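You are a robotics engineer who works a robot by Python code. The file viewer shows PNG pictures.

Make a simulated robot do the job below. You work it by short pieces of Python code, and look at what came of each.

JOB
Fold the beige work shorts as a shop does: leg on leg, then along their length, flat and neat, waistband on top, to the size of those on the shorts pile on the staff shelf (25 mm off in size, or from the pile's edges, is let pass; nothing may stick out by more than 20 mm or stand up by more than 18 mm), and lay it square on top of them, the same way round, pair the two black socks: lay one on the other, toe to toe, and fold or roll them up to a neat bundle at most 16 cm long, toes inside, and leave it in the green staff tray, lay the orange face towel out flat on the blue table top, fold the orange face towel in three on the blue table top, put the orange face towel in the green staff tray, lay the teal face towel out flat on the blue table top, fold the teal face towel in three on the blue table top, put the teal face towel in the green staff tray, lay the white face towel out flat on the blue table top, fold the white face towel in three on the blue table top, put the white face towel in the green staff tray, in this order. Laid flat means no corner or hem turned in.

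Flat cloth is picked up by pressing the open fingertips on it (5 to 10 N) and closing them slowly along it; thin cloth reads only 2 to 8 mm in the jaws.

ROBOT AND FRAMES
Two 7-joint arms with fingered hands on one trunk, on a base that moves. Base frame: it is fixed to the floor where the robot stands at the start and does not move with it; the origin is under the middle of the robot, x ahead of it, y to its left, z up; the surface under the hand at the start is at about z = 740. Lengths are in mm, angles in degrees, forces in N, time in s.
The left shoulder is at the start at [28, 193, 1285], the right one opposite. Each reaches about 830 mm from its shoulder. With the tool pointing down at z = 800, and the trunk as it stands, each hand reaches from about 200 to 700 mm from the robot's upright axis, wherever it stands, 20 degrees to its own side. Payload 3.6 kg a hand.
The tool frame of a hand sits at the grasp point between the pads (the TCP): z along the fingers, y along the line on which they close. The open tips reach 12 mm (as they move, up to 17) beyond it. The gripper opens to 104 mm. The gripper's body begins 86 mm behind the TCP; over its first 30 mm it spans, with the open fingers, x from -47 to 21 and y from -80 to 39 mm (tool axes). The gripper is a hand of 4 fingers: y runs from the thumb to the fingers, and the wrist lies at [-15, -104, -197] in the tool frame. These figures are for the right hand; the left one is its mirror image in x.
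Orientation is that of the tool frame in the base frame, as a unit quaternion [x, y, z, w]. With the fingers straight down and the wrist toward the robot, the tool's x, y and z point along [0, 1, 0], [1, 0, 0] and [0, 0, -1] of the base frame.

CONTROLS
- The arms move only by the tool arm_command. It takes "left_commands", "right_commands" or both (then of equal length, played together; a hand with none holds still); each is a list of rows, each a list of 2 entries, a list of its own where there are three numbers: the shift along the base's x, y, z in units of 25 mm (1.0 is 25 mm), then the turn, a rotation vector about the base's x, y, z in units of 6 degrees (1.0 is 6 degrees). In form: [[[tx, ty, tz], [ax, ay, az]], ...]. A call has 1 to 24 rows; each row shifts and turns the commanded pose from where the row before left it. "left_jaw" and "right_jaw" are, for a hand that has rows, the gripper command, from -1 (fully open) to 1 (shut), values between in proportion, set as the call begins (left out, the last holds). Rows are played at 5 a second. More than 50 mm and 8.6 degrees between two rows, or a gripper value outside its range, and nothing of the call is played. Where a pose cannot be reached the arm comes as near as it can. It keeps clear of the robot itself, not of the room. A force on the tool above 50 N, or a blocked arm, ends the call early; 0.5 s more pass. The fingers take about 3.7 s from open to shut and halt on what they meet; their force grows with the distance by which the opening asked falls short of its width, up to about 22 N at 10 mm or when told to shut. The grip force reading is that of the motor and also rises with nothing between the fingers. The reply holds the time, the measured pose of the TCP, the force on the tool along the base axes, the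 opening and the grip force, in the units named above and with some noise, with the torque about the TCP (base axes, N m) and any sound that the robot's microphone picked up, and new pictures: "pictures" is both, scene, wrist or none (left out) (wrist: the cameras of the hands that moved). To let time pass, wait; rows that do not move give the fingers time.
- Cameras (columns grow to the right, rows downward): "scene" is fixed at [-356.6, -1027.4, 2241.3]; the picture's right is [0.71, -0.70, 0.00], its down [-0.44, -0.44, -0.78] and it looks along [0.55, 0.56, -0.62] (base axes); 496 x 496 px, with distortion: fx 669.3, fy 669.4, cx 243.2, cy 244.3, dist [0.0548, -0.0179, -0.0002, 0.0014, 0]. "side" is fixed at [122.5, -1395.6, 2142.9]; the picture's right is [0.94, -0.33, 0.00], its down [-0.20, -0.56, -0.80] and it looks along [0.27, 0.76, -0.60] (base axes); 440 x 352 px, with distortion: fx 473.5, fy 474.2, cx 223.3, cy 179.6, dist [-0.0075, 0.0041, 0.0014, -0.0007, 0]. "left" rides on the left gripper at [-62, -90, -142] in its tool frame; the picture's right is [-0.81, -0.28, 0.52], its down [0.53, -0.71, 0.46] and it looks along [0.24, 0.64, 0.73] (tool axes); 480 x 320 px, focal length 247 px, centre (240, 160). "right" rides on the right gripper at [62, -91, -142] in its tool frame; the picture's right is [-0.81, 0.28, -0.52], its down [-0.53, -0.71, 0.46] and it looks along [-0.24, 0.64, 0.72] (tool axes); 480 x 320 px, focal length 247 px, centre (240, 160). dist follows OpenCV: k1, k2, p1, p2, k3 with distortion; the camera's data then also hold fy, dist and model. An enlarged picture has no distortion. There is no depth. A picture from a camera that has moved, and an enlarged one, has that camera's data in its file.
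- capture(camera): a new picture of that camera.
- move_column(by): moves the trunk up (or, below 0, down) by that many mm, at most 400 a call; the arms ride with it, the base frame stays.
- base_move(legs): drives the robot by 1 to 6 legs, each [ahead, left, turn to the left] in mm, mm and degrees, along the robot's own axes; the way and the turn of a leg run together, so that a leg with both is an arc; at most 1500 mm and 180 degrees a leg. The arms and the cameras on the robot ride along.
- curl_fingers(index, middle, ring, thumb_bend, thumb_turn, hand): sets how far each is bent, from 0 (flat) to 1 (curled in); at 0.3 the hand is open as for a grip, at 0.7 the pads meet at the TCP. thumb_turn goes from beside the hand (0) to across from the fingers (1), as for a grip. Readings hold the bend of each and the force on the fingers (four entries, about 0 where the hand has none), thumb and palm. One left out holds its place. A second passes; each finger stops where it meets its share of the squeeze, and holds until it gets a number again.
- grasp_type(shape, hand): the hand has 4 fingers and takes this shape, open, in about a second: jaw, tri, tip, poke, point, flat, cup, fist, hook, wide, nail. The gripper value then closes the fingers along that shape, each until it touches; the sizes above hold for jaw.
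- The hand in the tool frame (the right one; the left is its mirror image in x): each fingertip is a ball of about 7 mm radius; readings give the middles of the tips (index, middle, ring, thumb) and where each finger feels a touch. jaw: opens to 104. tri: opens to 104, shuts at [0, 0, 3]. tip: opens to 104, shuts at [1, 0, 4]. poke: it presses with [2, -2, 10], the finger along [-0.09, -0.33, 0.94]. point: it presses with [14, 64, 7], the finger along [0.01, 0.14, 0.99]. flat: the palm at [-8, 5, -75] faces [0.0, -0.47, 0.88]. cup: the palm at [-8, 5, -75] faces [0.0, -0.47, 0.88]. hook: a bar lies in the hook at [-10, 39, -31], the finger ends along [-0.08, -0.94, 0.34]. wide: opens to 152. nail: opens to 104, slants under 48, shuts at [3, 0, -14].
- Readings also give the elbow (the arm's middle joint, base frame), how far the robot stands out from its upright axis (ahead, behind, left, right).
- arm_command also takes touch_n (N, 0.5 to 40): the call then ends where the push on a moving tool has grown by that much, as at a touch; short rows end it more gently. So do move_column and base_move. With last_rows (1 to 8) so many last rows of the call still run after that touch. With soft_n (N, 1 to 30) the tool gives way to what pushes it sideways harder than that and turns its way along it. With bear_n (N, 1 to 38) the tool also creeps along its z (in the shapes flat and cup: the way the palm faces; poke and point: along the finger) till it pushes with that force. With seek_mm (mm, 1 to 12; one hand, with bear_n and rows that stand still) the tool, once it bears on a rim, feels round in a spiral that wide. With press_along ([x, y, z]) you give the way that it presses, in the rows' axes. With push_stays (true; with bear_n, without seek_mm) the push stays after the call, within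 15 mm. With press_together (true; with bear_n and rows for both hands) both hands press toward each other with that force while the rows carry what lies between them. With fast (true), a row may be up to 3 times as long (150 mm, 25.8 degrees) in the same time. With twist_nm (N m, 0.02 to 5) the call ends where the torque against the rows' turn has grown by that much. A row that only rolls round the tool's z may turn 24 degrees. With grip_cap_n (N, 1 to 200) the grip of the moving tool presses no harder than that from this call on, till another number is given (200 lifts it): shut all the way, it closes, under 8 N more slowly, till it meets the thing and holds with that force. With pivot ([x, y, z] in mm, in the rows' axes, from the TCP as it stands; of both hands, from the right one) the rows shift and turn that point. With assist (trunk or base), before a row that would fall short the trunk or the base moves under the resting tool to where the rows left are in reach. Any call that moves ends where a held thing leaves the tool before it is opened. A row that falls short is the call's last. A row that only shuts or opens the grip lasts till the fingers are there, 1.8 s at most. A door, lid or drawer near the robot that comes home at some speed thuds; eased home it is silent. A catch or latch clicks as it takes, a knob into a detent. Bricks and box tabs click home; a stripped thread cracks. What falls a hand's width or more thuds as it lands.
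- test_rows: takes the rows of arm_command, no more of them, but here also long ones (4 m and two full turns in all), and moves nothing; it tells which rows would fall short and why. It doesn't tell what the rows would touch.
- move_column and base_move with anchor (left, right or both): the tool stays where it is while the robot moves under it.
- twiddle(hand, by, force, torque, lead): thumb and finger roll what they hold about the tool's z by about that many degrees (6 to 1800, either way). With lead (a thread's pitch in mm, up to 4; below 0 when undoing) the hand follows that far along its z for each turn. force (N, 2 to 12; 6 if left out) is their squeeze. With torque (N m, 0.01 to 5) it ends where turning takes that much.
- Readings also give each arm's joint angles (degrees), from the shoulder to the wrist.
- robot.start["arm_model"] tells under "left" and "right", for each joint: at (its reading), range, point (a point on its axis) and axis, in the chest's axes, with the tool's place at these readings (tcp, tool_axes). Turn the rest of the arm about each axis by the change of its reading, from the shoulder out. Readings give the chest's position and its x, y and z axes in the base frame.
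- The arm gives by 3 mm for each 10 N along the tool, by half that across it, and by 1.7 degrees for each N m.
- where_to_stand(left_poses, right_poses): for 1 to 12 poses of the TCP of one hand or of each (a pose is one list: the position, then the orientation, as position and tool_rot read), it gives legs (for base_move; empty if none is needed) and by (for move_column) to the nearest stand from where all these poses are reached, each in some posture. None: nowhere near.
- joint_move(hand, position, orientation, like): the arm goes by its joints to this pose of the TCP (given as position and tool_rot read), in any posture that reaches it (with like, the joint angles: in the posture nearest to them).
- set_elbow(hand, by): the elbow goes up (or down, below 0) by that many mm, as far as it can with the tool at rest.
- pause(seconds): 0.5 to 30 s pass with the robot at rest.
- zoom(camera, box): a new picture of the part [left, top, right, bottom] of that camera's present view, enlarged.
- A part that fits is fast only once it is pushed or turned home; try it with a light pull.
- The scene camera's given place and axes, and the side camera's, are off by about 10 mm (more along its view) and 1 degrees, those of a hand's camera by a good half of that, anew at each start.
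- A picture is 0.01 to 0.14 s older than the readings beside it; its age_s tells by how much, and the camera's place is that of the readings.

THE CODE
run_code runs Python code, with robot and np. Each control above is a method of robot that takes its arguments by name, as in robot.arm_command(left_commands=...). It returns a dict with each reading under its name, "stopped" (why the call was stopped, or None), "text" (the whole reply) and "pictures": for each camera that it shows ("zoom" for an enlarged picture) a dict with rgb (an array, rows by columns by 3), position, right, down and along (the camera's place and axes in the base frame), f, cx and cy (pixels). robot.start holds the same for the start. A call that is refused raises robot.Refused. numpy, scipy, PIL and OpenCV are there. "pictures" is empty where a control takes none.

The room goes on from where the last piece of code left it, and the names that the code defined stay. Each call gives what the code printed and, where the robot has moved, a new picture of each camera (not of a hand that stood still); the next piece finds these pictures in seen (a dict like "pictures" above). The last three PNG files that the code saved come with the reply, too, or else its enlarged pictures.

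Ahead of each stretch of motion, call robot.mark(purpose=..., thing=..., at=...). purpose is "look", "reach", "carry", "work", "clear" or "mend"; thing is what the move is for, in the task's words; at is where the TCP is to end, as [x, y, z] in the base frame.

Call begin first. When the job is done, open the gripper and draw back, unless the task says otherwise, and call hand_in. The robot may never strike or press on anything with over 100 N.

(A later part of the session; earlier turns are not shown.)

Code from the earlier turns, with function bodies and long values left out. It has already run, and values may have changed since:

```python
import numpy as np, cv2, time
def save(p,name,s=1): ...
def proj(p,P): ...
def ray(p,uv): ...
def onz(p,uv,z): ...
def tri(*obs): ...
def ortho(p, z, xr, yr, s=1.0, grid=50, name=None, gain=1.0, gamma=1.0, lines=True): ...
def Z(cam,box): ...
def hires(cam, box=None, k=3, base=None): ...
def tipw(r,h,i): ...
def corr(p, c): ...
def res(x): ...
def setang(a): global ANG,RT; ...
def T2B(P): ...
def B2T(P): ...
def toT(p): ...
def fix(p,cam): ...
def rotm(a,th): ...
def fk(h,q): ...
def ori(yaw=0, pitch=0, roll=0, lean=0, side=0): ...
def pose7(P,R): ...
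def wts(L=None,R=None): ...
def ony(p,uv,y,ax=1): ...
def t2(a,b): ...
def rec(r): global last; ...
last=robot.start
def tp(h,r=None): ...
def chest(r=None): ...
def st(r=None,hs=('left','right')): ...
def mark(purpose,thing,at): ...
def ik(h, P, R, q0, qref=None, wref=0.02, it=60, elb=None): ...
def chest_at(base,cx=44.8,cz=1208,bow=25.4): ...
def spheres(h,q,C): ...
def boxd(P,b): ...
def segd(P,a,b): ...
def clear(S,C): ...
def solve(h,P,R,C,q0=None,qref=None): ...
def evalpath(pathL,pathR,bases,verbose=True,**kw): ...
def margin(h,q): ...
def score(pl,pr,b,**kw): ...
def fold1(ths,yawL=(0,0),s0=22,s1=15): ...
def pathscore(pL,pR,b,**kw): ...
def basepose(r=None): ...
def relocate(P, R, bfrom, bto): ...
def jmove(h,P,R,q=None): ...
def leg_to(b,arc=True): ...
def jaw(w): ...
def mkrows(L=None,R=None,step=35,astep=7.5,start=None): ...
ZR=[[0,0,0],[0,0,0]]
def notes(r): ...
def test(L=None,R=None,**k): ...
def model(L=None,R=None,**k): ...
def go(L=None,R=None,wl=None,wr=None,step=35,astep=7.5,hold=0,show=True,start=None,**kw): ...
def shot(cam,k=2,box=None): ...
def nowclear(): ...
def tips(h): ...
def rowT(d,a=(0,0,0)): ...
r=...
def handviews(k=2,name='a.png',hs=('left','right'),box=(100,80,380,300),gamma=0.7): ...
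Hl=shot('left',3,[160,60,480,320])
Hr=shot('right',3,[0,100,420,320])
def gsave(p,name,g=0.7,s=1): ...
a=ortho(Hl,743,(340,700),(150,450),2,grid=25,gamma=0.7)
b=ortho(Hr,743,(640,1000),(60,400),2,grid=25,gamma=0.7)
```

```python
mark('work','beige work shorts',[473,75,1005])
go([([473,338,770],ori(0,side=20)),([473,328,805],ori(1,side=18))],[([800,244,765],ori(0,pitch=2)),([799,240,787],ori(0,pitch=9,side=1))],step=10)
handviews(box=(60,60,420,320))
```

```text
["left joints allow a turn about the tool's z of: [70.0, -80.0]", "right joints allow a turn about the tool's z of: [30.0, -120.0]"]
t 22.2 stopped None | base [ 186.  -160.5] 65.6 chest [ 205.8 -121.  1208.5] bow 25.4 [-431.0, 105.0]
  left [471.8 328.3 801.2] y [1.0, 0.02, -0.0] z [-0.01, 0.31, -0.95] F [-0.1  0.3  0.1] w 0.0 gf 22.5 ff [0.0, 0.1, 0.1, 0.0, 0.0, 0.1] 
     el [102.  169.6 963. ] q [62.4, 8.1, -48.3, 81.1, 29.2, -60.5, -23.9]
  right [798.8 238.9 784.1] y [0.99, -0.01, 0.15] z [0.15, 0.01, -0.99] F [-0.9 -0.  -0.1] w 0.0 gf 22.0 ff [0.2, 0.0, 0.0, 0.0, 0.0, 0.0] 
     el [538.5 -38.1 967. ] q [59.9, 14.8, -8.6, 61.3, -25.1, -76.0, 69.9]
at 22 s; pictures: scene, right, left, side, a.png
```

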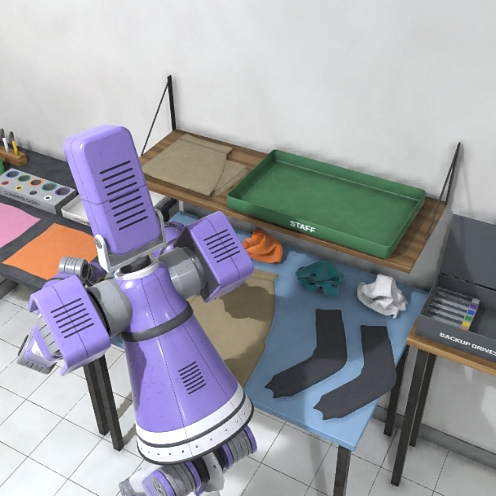

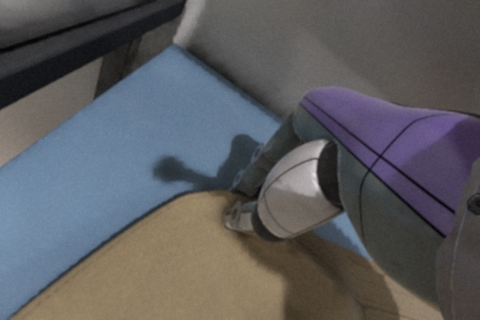

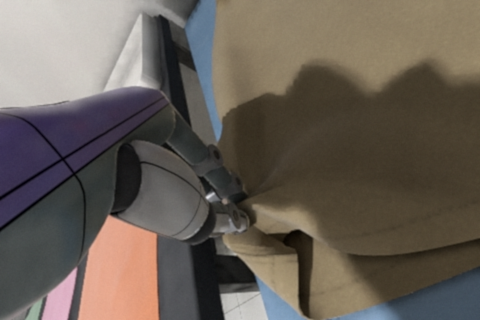

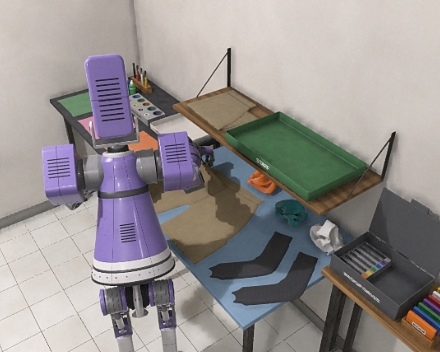

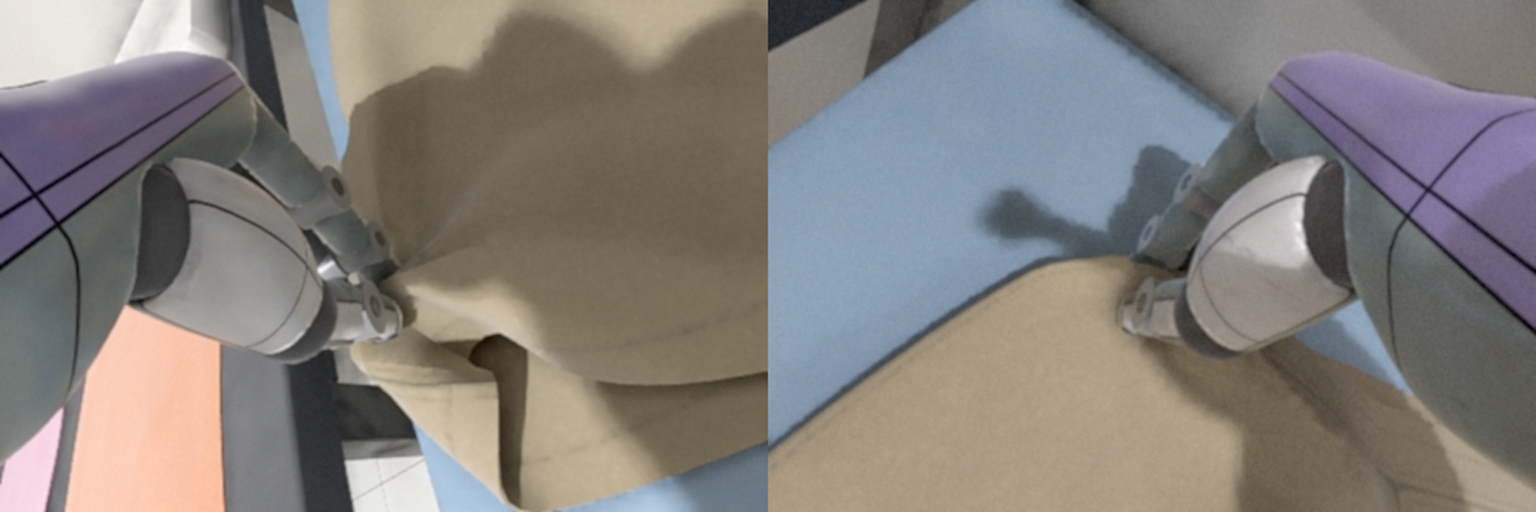

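```python
def fold1(ths):
    t=np.radians(ths)
    pL=[([474+4*np.sin(a),63+272*np.cos(a),752+258*np.sin(a)],ori(np.interp(a,[0,1.2,2,np.pi],[0,15,15,0]),side=np.interp(a,[0,1,2.2,np.pi],[20,5,5,20]))) for a in t]
    pR=[([800-6*np.sin(a),63+180*np.cos(a),752+168*np.sin(a)],ori(0,pitch=np.interp(a,[0,0.7,2.4,3.15],[0,35,35,10]),side=np.interp(a,[0,np.pi],[0,30]))) for a in t]
    return pL,pR
L,R=fold1(np.linspace(20,86,8))
test(L,R,step=22);model(L,R,step=22)
```

```text
test 16 every row is in reach
left fingertips at the last pose, as now bent (base frame): [[441.0, 215.0, 1003.0], [429.0, 229.0, 1005.0], [419.0, 241.0, 1010.0], [427.0, 215.0, 1005.0]]
right fingertips at the last pose, as now bent (base frame): [[743.0, 312.0, 919.0], [747.0, 296.0, 915.0], [745.0, 279.0, 912.0], [731.0, 305.0, 910.0]]
model left env (43, 'black', 9, 0) body 50 err 0 jm 3 q [71.0, -9.0, -59.0, 122.0, 23.0, -112.0, 29.0]
model right env (40, 'shelf', 7, 15) body 128 err 0 jm 25 q [23.0, 29.0, 0.0, 119.0, -37.0, -84.0, 79.0]
at 22 s; pictures: scene, side
```

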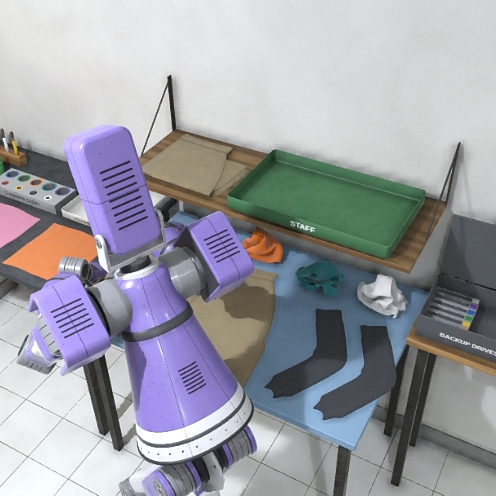

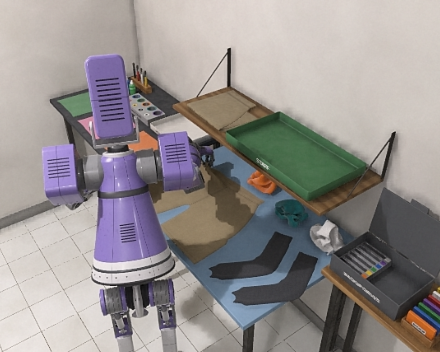

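```python
_n=notes
def notes(r): return [l for l in r['text'].split('\n') if l.split(':')[0] not in robot.start and 'joints allow' not in l]
go(L,R,step=22); nowclear()
```

```text
t 26.1 stopped None | base [ 186.  -160.6] 65.6 chest [ 206.  -120.9 1208.5] bow 25.4 [-431.0, 105.0]
  left [ 477.8   82.1 1008.4] y [0.97, 0.26, 0.02] z [0.0, 0.09, -1.0] F [ 0.4 -0.1 -0.7] w 0.0 gf 21.9 ff [0.0, 0.0, 0.1, 0.2, 0.0, 0.1] 
     el [ 178.5  235.1 1094. ] q [94.2, 1.5, -74.2, 121.8, 42.1, -97.3, 52.8]
  right [794.2  75.7 918.3] y [0.82, -0.14, 0.56] z [0.57, 0.2, -0.79] F [-2.   0.9  1.2] w 0.0 gf 21.7 ff [0.0, 0.0, 0.0, 0.0, 0.1, 0.1] 
     el [ 535.1 -233.6  927. ] q [22.6, 29.5, -0.2, 119.0, -36.5, -84.3, 79.6]
  clear left (('shelf', 7, 224), 50)
  clear right (('shelf', 7, 41), 129)
at 27 s; pictures: scene, right, left, side
```

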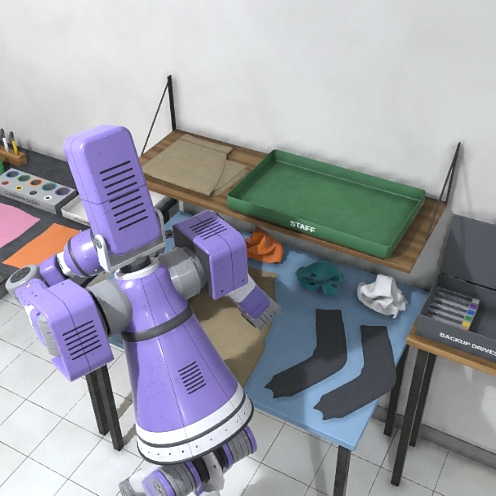

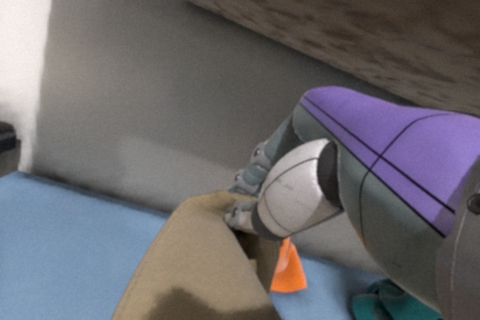

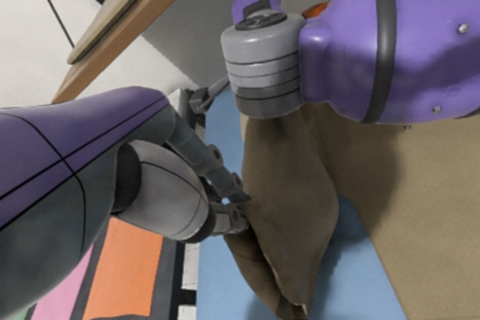

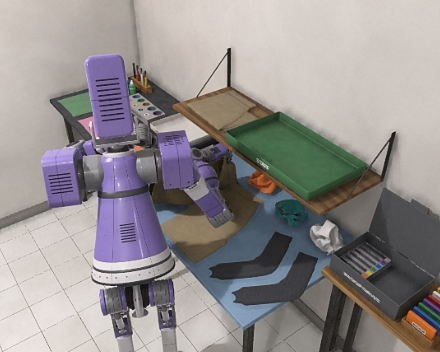

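```python
def modelstand(b,L=None,R=None,n=4,**kw):
    b0=basepose(); q={h:np.array(last[h+'_joint angles']) for h in ('left','right')}
    seq=[(b0+(np.array(b)-b0)*t,tp('left'),tp('right')) for t in np.linspace(0,1,n+1)[1:]]
    m=len(L or R or [])
    seq+=[(b,L[i] if L else None,R[i] if R else None) for i in range(m)]
    for bb,pl,pr in seq:
        C=chest_at(bb,**kw); line='';S={}
        for h,pa in (('left',pl),('right',pr)):
            if pa is None: continue
            q[h],e=solve(h,*pa,C,q[h],q[h]); S[h]=spheres(h,q[h],C)
            line+=f"{h[0]} e={e:.0f} q={np.round(q[h]).astype(int).tolist()} {clear(S[h],C)} | "
        if len(S)==2: line+='arms %.0f'%(np.linalg.norm(S['left'][0][:,None]-S['right'][0][None],axis=2)-S['left'][1][:,None]-S['right'][1][None]).min()
        print(line)
L,R=fold1(np.linspace(100,177,6))
modelstand([200,-480,60],L,R)
```

```text
l e=0 q=[94, 12, -70, 117, 46, -89, 42] (('shelf', 9, 178), 93) | r e=0 q=[39, 23, -10, 105, -42, -84, 79] (('shelf', 7, 41), 152) | arms 37
l e=0 q=[95, 20, -66, 109, 51, -82, 30] (('shelf', 9, 178), 135) | r e=0 q=[53, 15, -17, 87, -47, -82, 82] (('shelf', 7, 41), 175) | arms 37
l e=0 q=[95, 25, -63, 98, 57, -75, 17] (('shelf', 9, 178), 142) | r e=0 q=[68, 6, -21, 61, -51, -77, 90] (('shelf', 7, 41), 146) | arms 37
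l e=0 q=[97, 26, -60, 83, 63, -70, 3] (('shelf', 9, 178), 142) | r e=16 q=[96, -9, -25, 3, -57, -62, 115] (('shelf', 7, 36), 84) | arms 46
l e=0 q=[95, 27, -61, 97, 58, -74, 15] (('shelf', 9, 178), 146) | r e=973 q=[169, -22, -28, 3, -60, -98, 171] (('tray', 0, 313), -104) | arms 288
l e=0 q=[91, 26, -64, 109, 51, -78, 27] (('shelf', 9, 182), 149) | r e=724 q=[101, -20, -146, 3, -163, -114, 74] (('shelf', 4, 173), 69) | arms -86
l e=0 q=[86, 24, -70, 117, 43, -79, 32] (('shelf', 8, 192), 151) | r e=0 q=[64, 21, -43, 74, -34, -85, 109] (('shelf', 4, 74), 172) | arms 17
l e=0 q=[81, 21, -78, 120, 30, -79, 36] (('table', 9, 162), 143) | r e=0 q=[57, 27, -41, 80, -30, -81, 112] (('shelf', 4, 79), 185) | arms 27
l e=0 q=[75, 18, -87, 117, 17, -76, 36] (('table', 9, 100), 136) | r e=0 q=[51, 31, -37, 83, -21, -72, 113] (('table', 9, 66), 186) | arms 61
l e=0 q=[70, 16, -94, 109, 7, -70, 36] (('table', 9, 32), 139) | r e=0 q=[48, 34, -36, 79, -14, -61, 114] (('table', 9, 18), 183) | arms 94
at 27 s; pictures: none, as the robot has not moved
```

```python
modelstand([195,-400,63],L,R,n=2)
```

```text
l e=0 q=[95, 15, -68, 113, 49, -85, 36] (('shelf', 9, 178), 121) | r e=0 q=[45, 19, -12, 97, -44, -83, 79] (('shelf', 7, 41), 163) | arms 37
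l e=0 q=[96, 22, -63, 96, 57, -75, 16] (('shelf', 9, 178), 137) | r e=0 q=[67, 7, -20, 63, -51, -77, 89] (('shelf', 7, 41), 150) | arms 37
l e=0 q=[94, 21, -65, 107, 52, -80, 27] (('shelf', 9, 178), 137) | r e=0 q=[58, 11, -18, 78, -49, -79, 86] (('shelf', 7, 43), 166) | arms 28
l e=0 q=[91, 17, -69, 117, 45, -85, 38] (('shelf', 9, 182), 121) | r e=0 q=[49, 15, -15, 89, -47, -79, 87] (('shelf', 7, 58), 165) | arms 21
l e=0 q=[87, 13, -76, 122, 37, -87, 43] (('shelf', 8, 192), 107) | r e=0 q=[40, 18, -13, 95, -47, -76, 92] (('shelf', 7, 84), 147) | arms 17
l e=0 q=[82, 9, -87, 122, 25, -87, 46] (('table', 9, 162), 93) | r e=0 q=[32, 21, -9, 99, -40, -72, 95] (('shelf', 5, 102), 133) | arms 26
l e=0 q=[77, 5, -97, 117, 13, -84, 47] (('table', 9, 100), 90) | r e=0 q=[27, 24, -4, 99, -29, -64, 95] (('table', 9, 66), 126) | arms 32
l e=0 q=[73, 3, -106, 108, 4, -78, 47] (('table', 9, 32), 99) | r e=0 q=[24, 27, -3, 94, -17, -55, 95] (('table', 9, 18), 126) | arms 63
at 27 s; pictures: none, as the robot has not moved
```

```python
mark('work','beige work shorts',[474,-209,765])
r=rec(robot.base_move(legs=[leg_to([195,-405,63])],anchor='both')); print(notes(r)); st(); nowclear()
L,R=fold1(np.linspace(98,160,7))
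test(L,R,step=22)
```

```text
[]
t 33.6 stopped None | base [ 201.  -404.4] 62.9 chest [ 217.5 -362.3 1209.1] bow 25.3 [-432.0, 104.0]
  left [ 479.2   86.3 1008.7] y [0.97, 0.25, 0.03] z [0.0, 0.09, -1.0] F [ 0.3 -0.2 -0.7] w 0.0 gf 21.6 ff [0.0, 0.1, 0.1, 0.1, 0.0, 0.1] 
     el [  99.6   38.6 1111. ] q [95.3, 22.3, -62.2, 95.2, 57.2, -74.5, 14.6]
  right [795.4  79.5 918.6] y [0.82, -0.14, 0.56] z [0.57, 0.21, -0.79] F [-1.9  0.9  1.1] w 0.0 gf 21.5 ff [0.0, 0.0, 0.0, 0.0, 0.1, 0.0] 
     el [ 523.8 -239.6  989. ] q [67.7, 6.2, -19.6, 61.1, -51.2, -76.5, 89.5]
  clear left (('shelf', 7, 223), 138)
  clear right (('shelf', 7, 41), 148)
test 16 every row is in reach
left fingertips at the last pose, as now bent (base frame): [[518.0, -49.0, 834.0], [509.0, -34.0, 838.0], [501.0, -21.0, 846.0], [504.0, -46.0, 837.0]]
right fingertips at the last pose, as now bent (base frame): [[799.0, 140.0, 810.0], [802.0, 125.0, 803.0], [801.0, 108.0, 797.0], [786.0, 133.0, 804.0]]
at 34 s; pictures: scene, right, left, side
```

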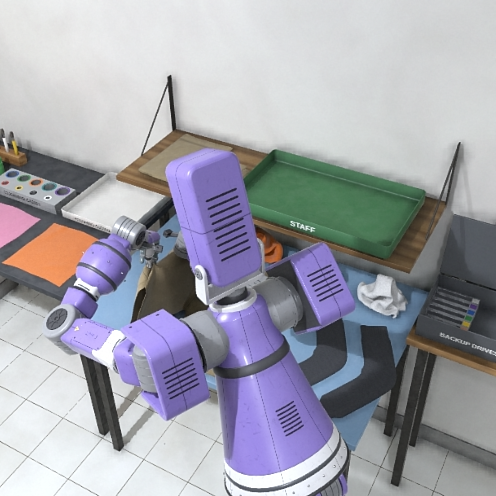

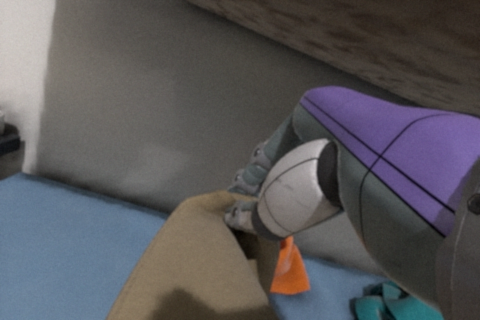

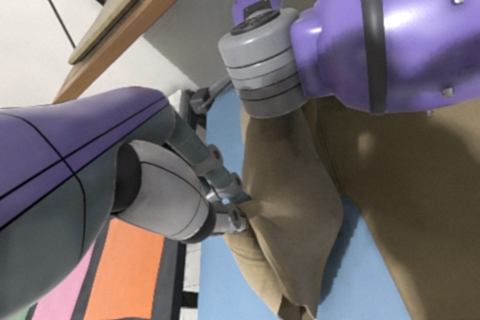

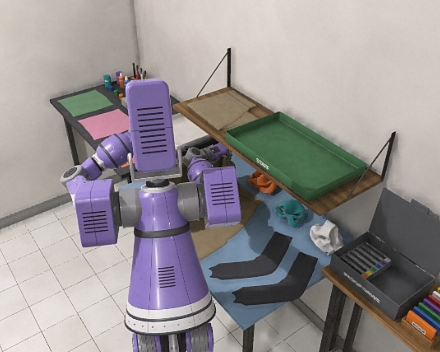

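```python
go(L,R,step=22); nowclear()
Hl=shot('left',2); Hr=shot('right',2); gsave(Hl,'a.png'); gsave(Hr,'b.png')
gsave(shot('side',4,[150,130,290,260]),'c.png')
```

```text
t 37.9 stopped None | base [ 201.  -404.4] 62.9 chest [ 217.3 -362.5 1209.8] bow 25.2 [-432.0, 104.0]
  left [ 475.1 -193.1  840.5] y [1.0, 0.08, 0.02] z [-0.0, 0.25, -0.97] F [ 0.7  0.4 -0.2] w 0.0 gf 22.0 ff [0.0, 0.1, 0.0, 0.0, 0.0, 0.0] 
     el [ 160.7  -38.7 1005. ] q [77.0, 6.2, -95.8, 118.1, 14.1, -84.8, 46.4]
  right [ 797.7 -105.6  809.8] y [0.93, -0.17, 0.33] z [0.37, 0.42, -0.83] F [-1.7  0.9  1.6] w 0.0 gf 21.5 ff [0.0, 0.1, 0.1, 0.0, 0.0, 0.0] 
     el [ 530.8 -456.1  919. ] q [27.7, 25.0, -6.8, 99.1, -29.7, -66.1, 97.1]
  clear left (('table', 7, 166), 90)
  clear right (('table', 7, 101), 129)
at 38 s; pictures: scene, right, left, side, a.png, b.png, c.png
```

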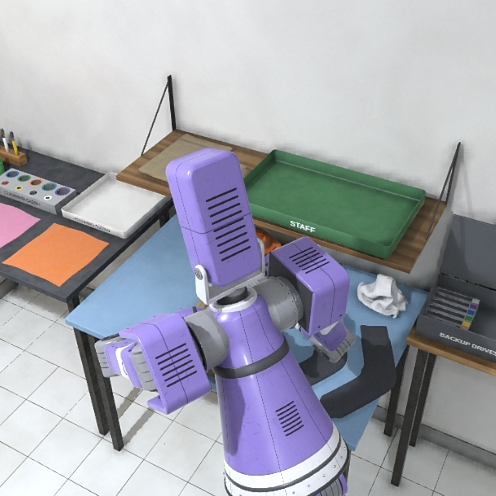

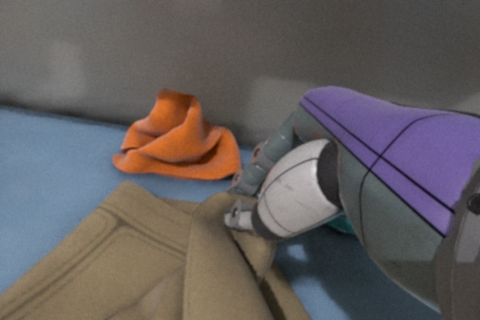

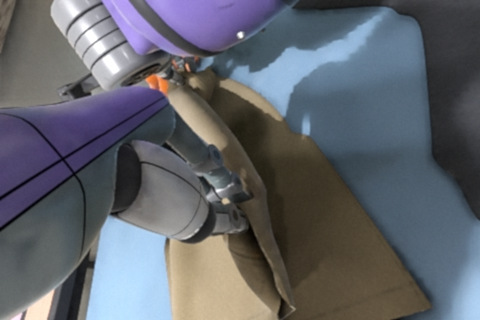

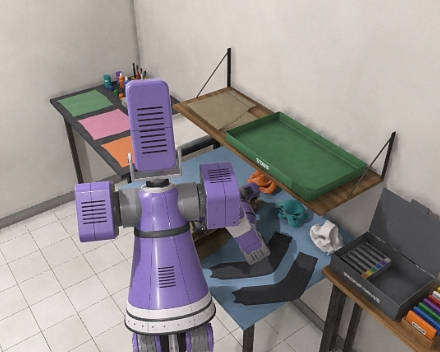

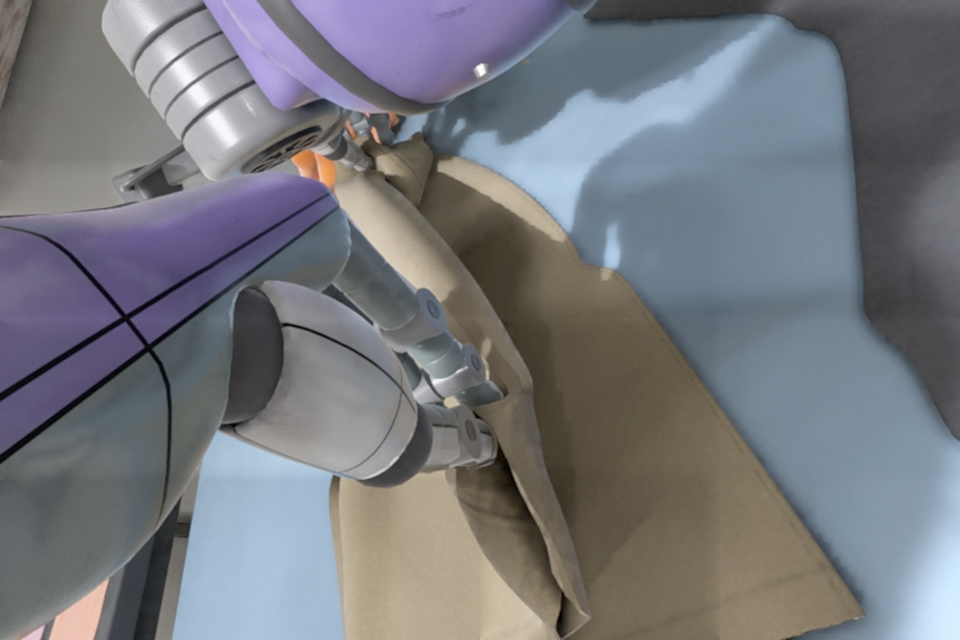

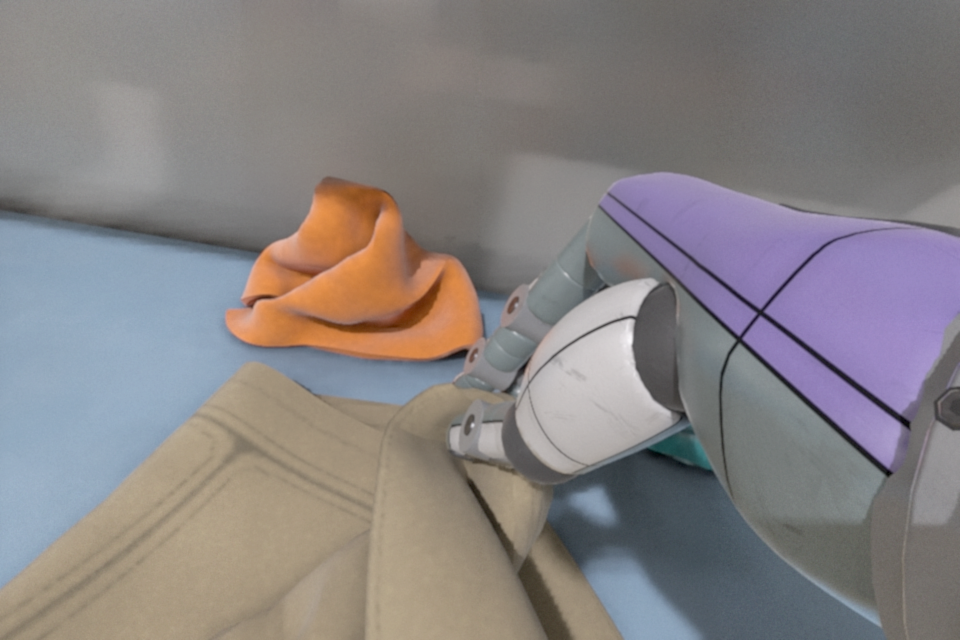

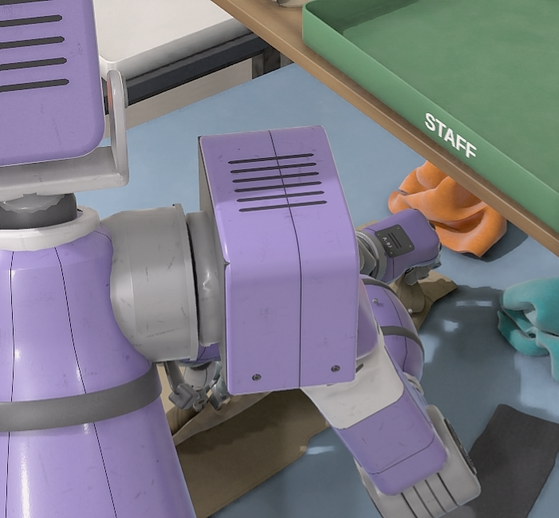

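```python
a=ortho(Hl,745,(350,950),(-300,150),1.5,grid=25,gamma=0.7); b=ortho(Hr,748,(350,950),(-300,150),1.5,grid=25,gamma=0.7)
save(np.hstack([a,b]),'a.png')
```

```text
at 38 s; pictures: a.png
```

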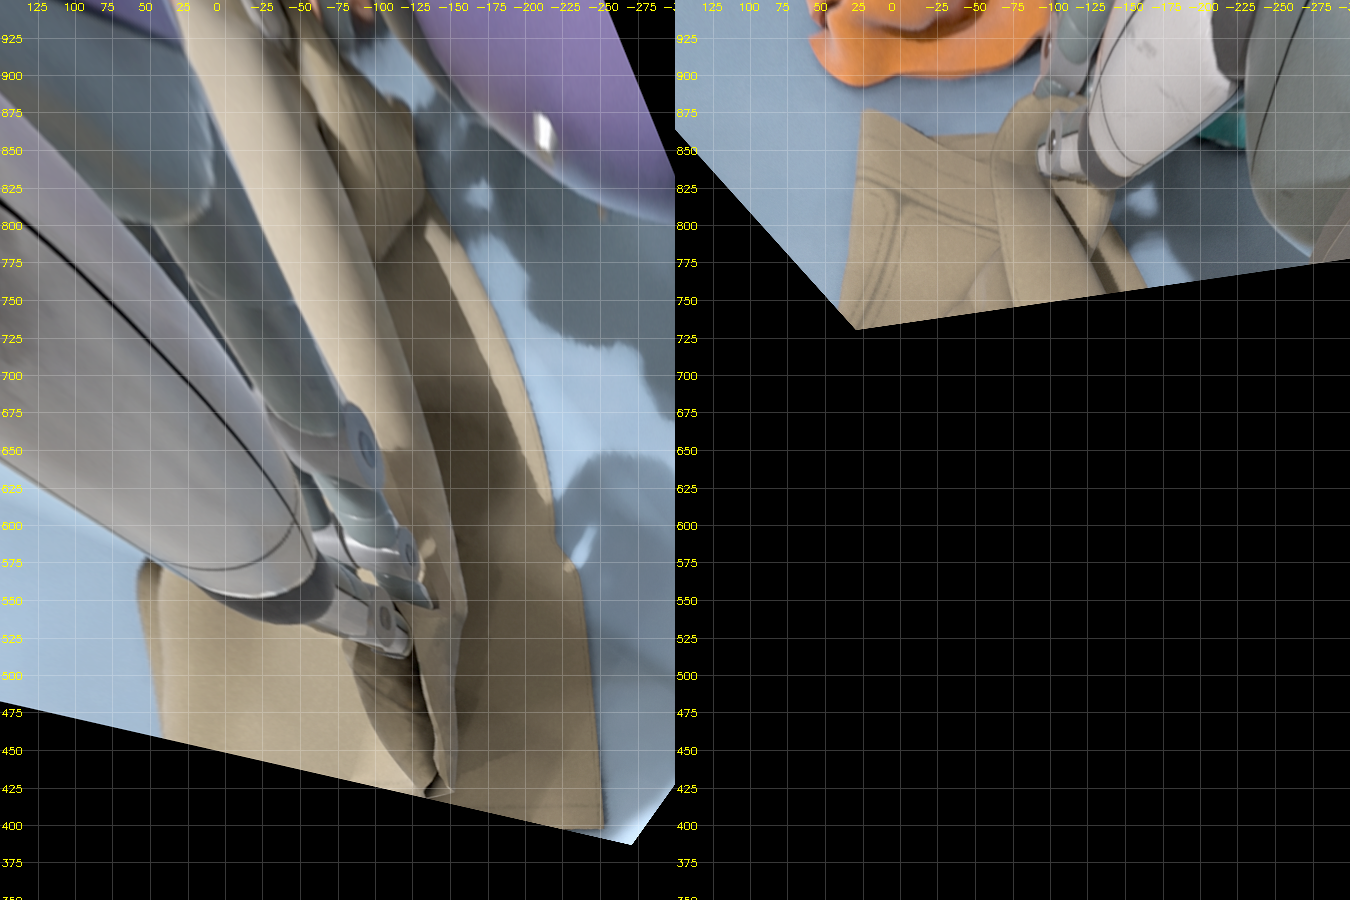

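```python
L=[([476,-172,865],ori(5,side=28)),([476,-160,872],ori(5,side=42)),([475,-180,825],ori(3,side=50)),([474,-190,785],ori(0,side=52))]
R=[([795,-58,835],ori(0,pitch=15,side=42)),([793,-25,842],ori(0,pitch=12,side=58)),([797,-48,818],ori(0,pitch=8,side=64)),([799,-64,795],ori(0,pitch=5,side=66))]
test(L,R,step=20); modelstand(basepose(),L,R,n=1)
```

```text
test 10 every row is in reach
left fingertips at the last pose, as now bent (base frame): [[515.0, -41.0, 776.0], [508.0, -32.0, 790.0], [504.0, -26.0, 806.0], [501.0, -41.0, 783.0]]
right fingertips at the last pose, as now bent (base frame): [[787.0, 180.0, 799.0], [788.0, 172.0, 783.0], [786.0, 161.0, 769.0], [773.0, 174.0, 793.0]]
l e=0 q=[77, 7, -96, 119, 14, -85, 46] (('table', 9, 107), 88) | r e=0 q=[28, 25, -7, 100, -30, -67, 97] (('table', 9, 71), 129) | arms 34
l e=0 q=[81, 3, -100, 120, 8, -95, 45] (('table', 9, 132), 69) | r e=0 q=[30, 24, -4, 99, -22, -57, 102] (('shelf', 5, 83), 133) | arms 38
l e=0 q=[83, -2, -107, 118, -1, -103, 43] (('table', 9, 136), 58) | r e=0 q=[30, 19, -1, 93, -25, -40, 112] (('table', 9, 82), 124) | arms 31
l e=0 q=[79, -8, -117, 108, -8, -105, 44] (('table', 9, 87), 59) | r e=0 q=[25, 21, 3, 90, -22, -26, 117] (('table', 9, 53), 115) | arms 40
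l e=0 q=[76, -9, -122, 101, -10, -101, 45] (('table', 9, 45), 68) | r e=0 q=[23, 22, 4, 85, -20, -17, 119] (('table', 9, 28), 113) | arms 55
at 38 s; pictures: scene, side
```

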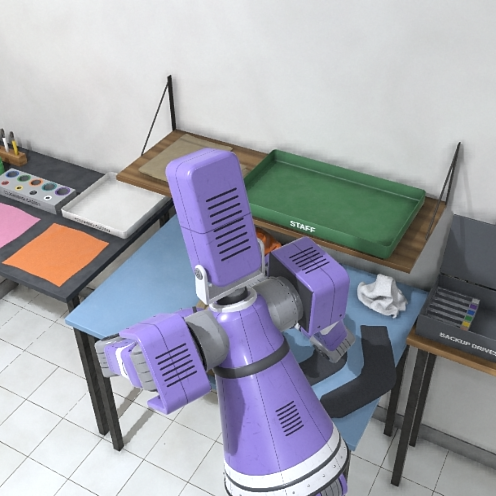

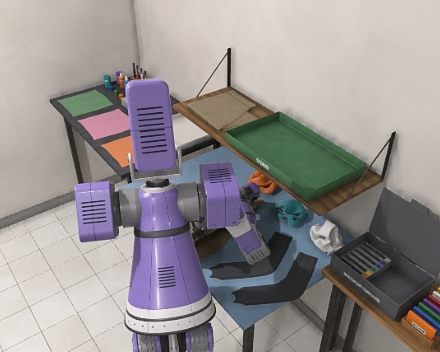

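```python
mark('mend','beige work shorts',[799,-64,795])
go(L[:2],R[:2],step=20)
Hl=shot('left',2); Hr=shot('right',2); gsave(Hl,'a.png'); gsave(Hr,'b.png')
a=ortho(Hl,745,(350,950),(-300,150),1.5,grid=25,gamma=0.7); b=ortho(Hr,750,(350,950),(-300,150),1.5,grid=25,gamma=0.7)
save(np.hstack([a,b]),'c.png'); print(Hl['position'],Hr['position'])
```

```text
t 39.8 stopped None | base [ 201.  -404.4] 62.9 chest [ 217.3 -362.2 1208.9] bow 25.3 [-432.0, 104.0]
  left [ 476.1 -159.   872.2] y [1.0, 0.06, 0.06] z [0.0, 0.67, -0.74] F [1.  1.4 0.4] w 0.0 gf 21.8 ff [0.1, 0.1, 0.0, 0.0, 0.0, 0.1] 
     el [ 204.6  -49.  1022. ] q [81.9, -1.9, -106.1, 117.0, -2.1, -102.9, 41.3]
  right [792.3 -25.3 842.2] y [0.98, -0.17, 0.12] z [0.21, 0.83, -0.52] F [-2.3  1.   1.2] w 0.0 gf 22.4 ff [0.1, 0.1, 0.1, 0.0, 0.0, 0.0] 
     el [ 514.5 -434.4  910. ] q [30.0, 19.6, -0.2, 93.0, -24.4, -38.8, 111.9]
[ 395.7 -304.4  929.2] [672.2 -91.9 957.8]
at 40 s; pictures: scene, right, left, side, a.png, b.png, c.png
```

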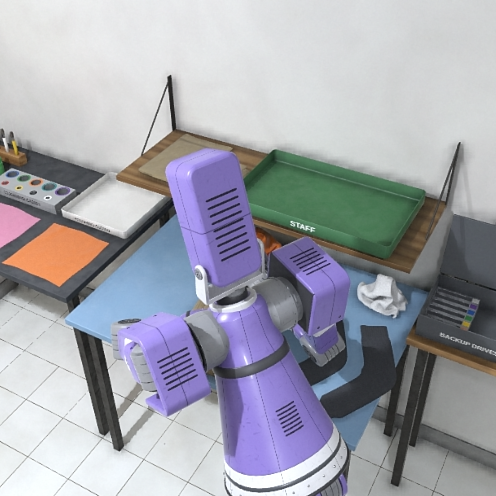

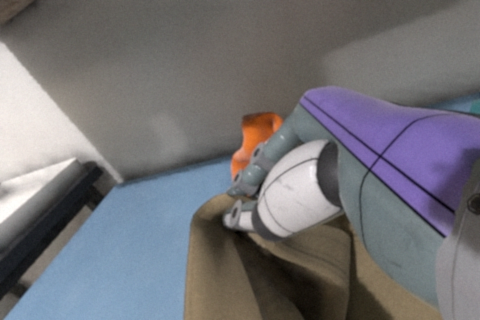

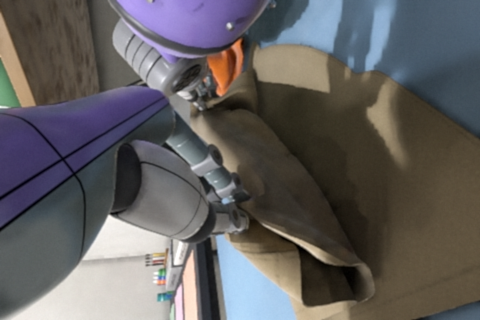

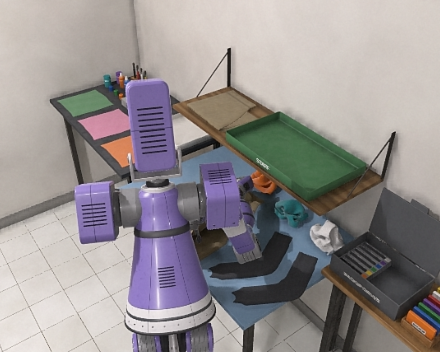

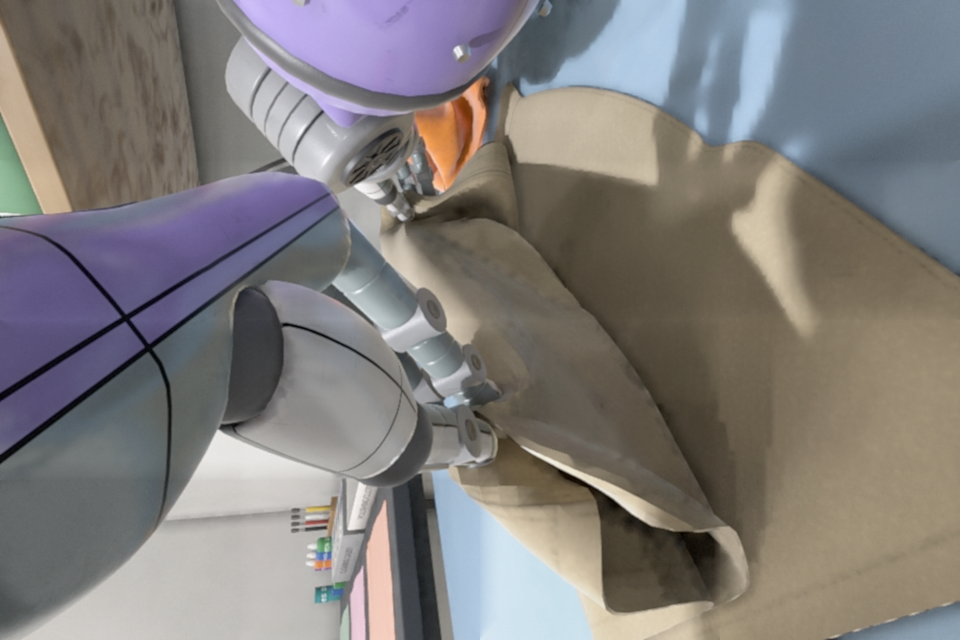

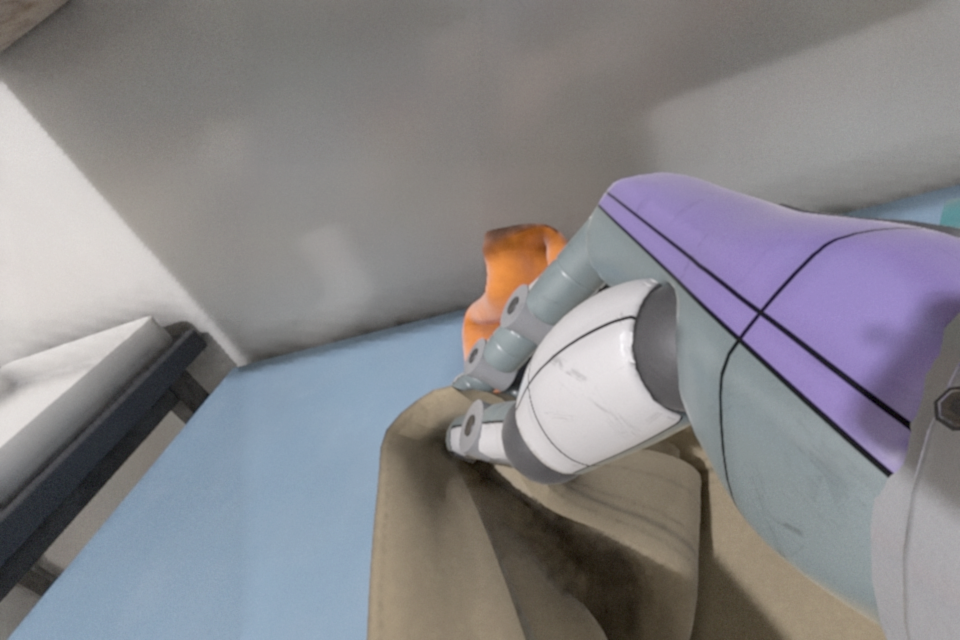

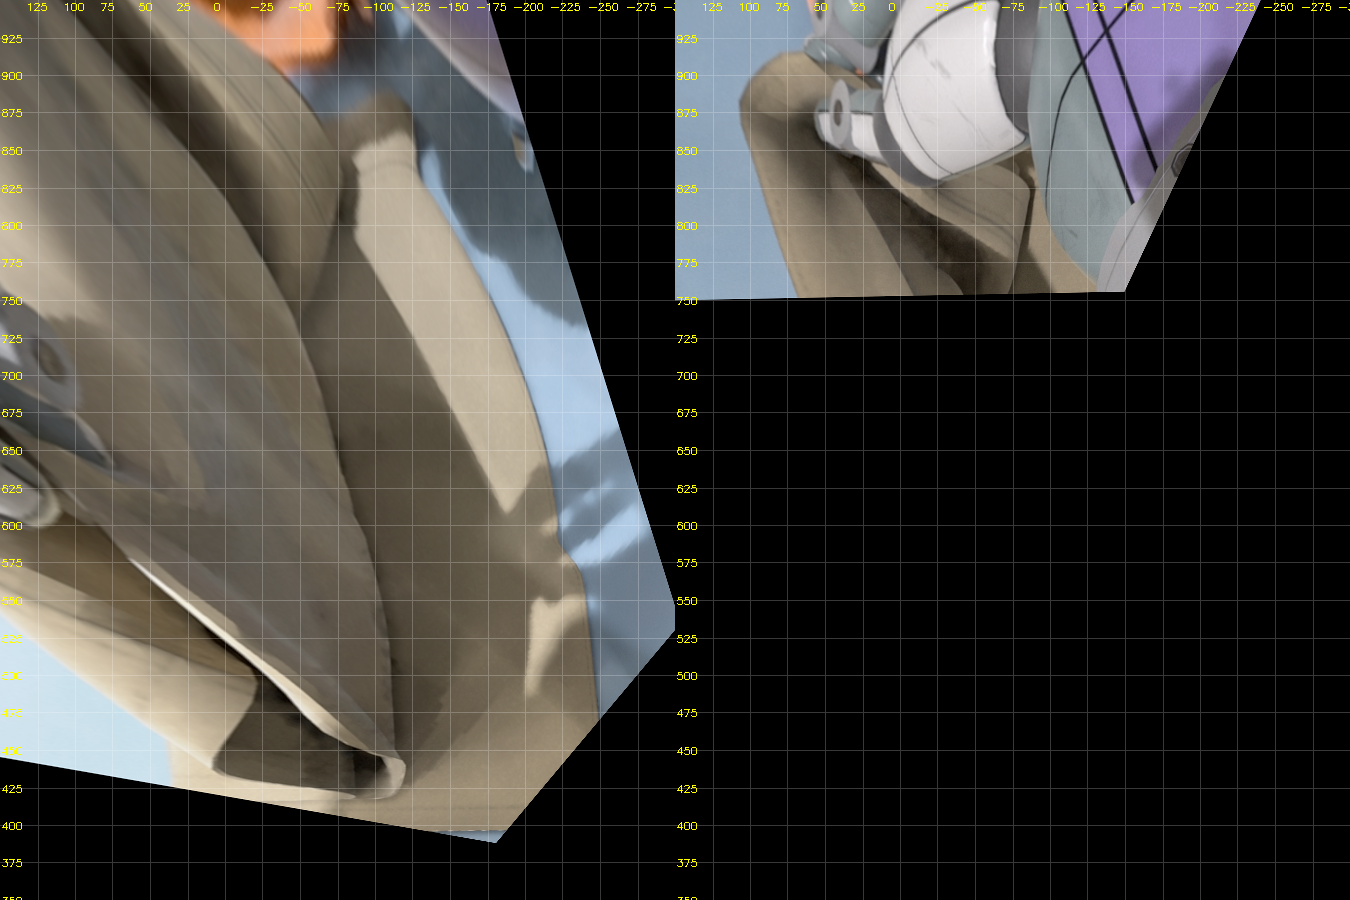

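```python
L=[([476,-110,935],ori(8,side=36)),([477,-55,982],ori(10,side=28)),([478,-10,1002],ori(12,side=22))]
R=[([793,10,880],ori(0,pitch=18,side=56)),([793,48,905],ori(0,pitch=24,side=52)),([794,80,916],ori(0,pitch=28,side=48))]
test(L,R,step=25); modelstand(basepose(),L,R,n=1)
```

```text
test 9 every row is in reach
left fingertips at the last pose, as now bent (base frame): [[468.0, 128.0, 995.0], [457.0, 141.0, 1001.0], [448.0, 152.0, 1010.0], [453.0, 128.0, 998.0]]
right fingertips at the last pose, as now bent (base frame): [[743.0, 316.0, 919.0], [744.0, 304.0, 906.0], [742.0, 291.0, 895.0], [729.0, 313.0, 910.0]]
l e=0 q=[82, -1, -106, 118, -2, -103, 41] (('table', 9, 137), 58) | r e=0 q=[30, 19, 0, 93, -25, -39, 112] (('table', 9, 82), 123) | arms 31
l e=0 q=[88, 6, -93, 125, 10, -101, 38] (('shelf', 9, 197), 70) | r e=0 q=[38, 14, -2, 92, -33, -48, 110] (('shelf', 11, 60), 136) | arms 40
l e=0 q=[92, 14, -79, 124, 25, -94, 33] (('shelf', 9, 181), 94) | r e=0 q=[47, 9, -6, 86, -43, -55, 110] (('shelf', 11, 51), 153) | arms 44
l e=0 q=[93, 18, -71, 118, 35, -88, 29] (('shelf', 9, 178), 115) | r e=0 q=[55, 6, -8, 76, -51, -59, 112] (('shelf', 11, 50), 162) | arms 40
at 40 s; pictures: scene, side
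```

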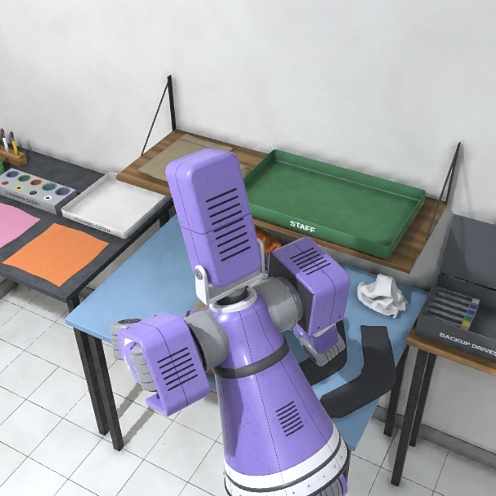

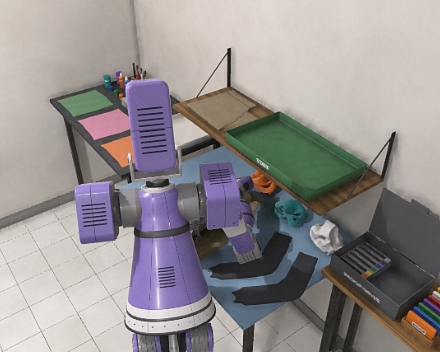

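```python
go(L,R,step=25)
Hl=shot('left',2); Hr=shot('right',2); gsave(Hl,'a.png'); gsave(Hr,'b.png')
a=ortho(Hl,745,(350,950),(-300,150),1.5,grid=25,gamma=0.7); b=ortho(shot('side',5,[150,140,290,260]),745,(350,950),(-300,150),1.5,grid=25,gamma=0.7)
save(np.hstack([a,b]),'c.png'); print(Hl['position'],Hr['position'])
```

```text
t 42.5 stopped None | base [ 201.1 -404.6] 62.9 chest [ 217.6 -362.5 1208.8] bow 25.3 [-432.0, 104.0]
  left [ 478.2  -11.  1002.1] y [0.98, 0.19, 0.08] z [-0.0, 0.37, -0.93] F [ 0.8  0.5 -0.5] w 0.0 gf 21.2 ff [0.0, 0.0, 0.0, 0.0, 0.0, 0.0] 
     el [ 125.2   26.5 1090. ] q [92.5, 17.4, -70.8, 117.8, 34.2, -88.1, 28.7]
  right [795.1  79.7 915.6] y [0.88, -0.35, 0.31] z [0.47, 0.65, -0.59] F [-2.3  1.2  1.8] w 0.0 gf 21.8 ff [0.0, 0.0, 0.1, 0.0, 0.0, 0.1] 
     el [ 532.9 -298.9  952. ] q [56.4, 12.6, -17.3, 76.0, -44.0, -63.9, 116.9]
[ 406.8 -136.3 1102.2] [ 647.8   62.9 1017.5]
at 45 s; pictures: scene, right, left, side, a.png, b.png, c.png
```

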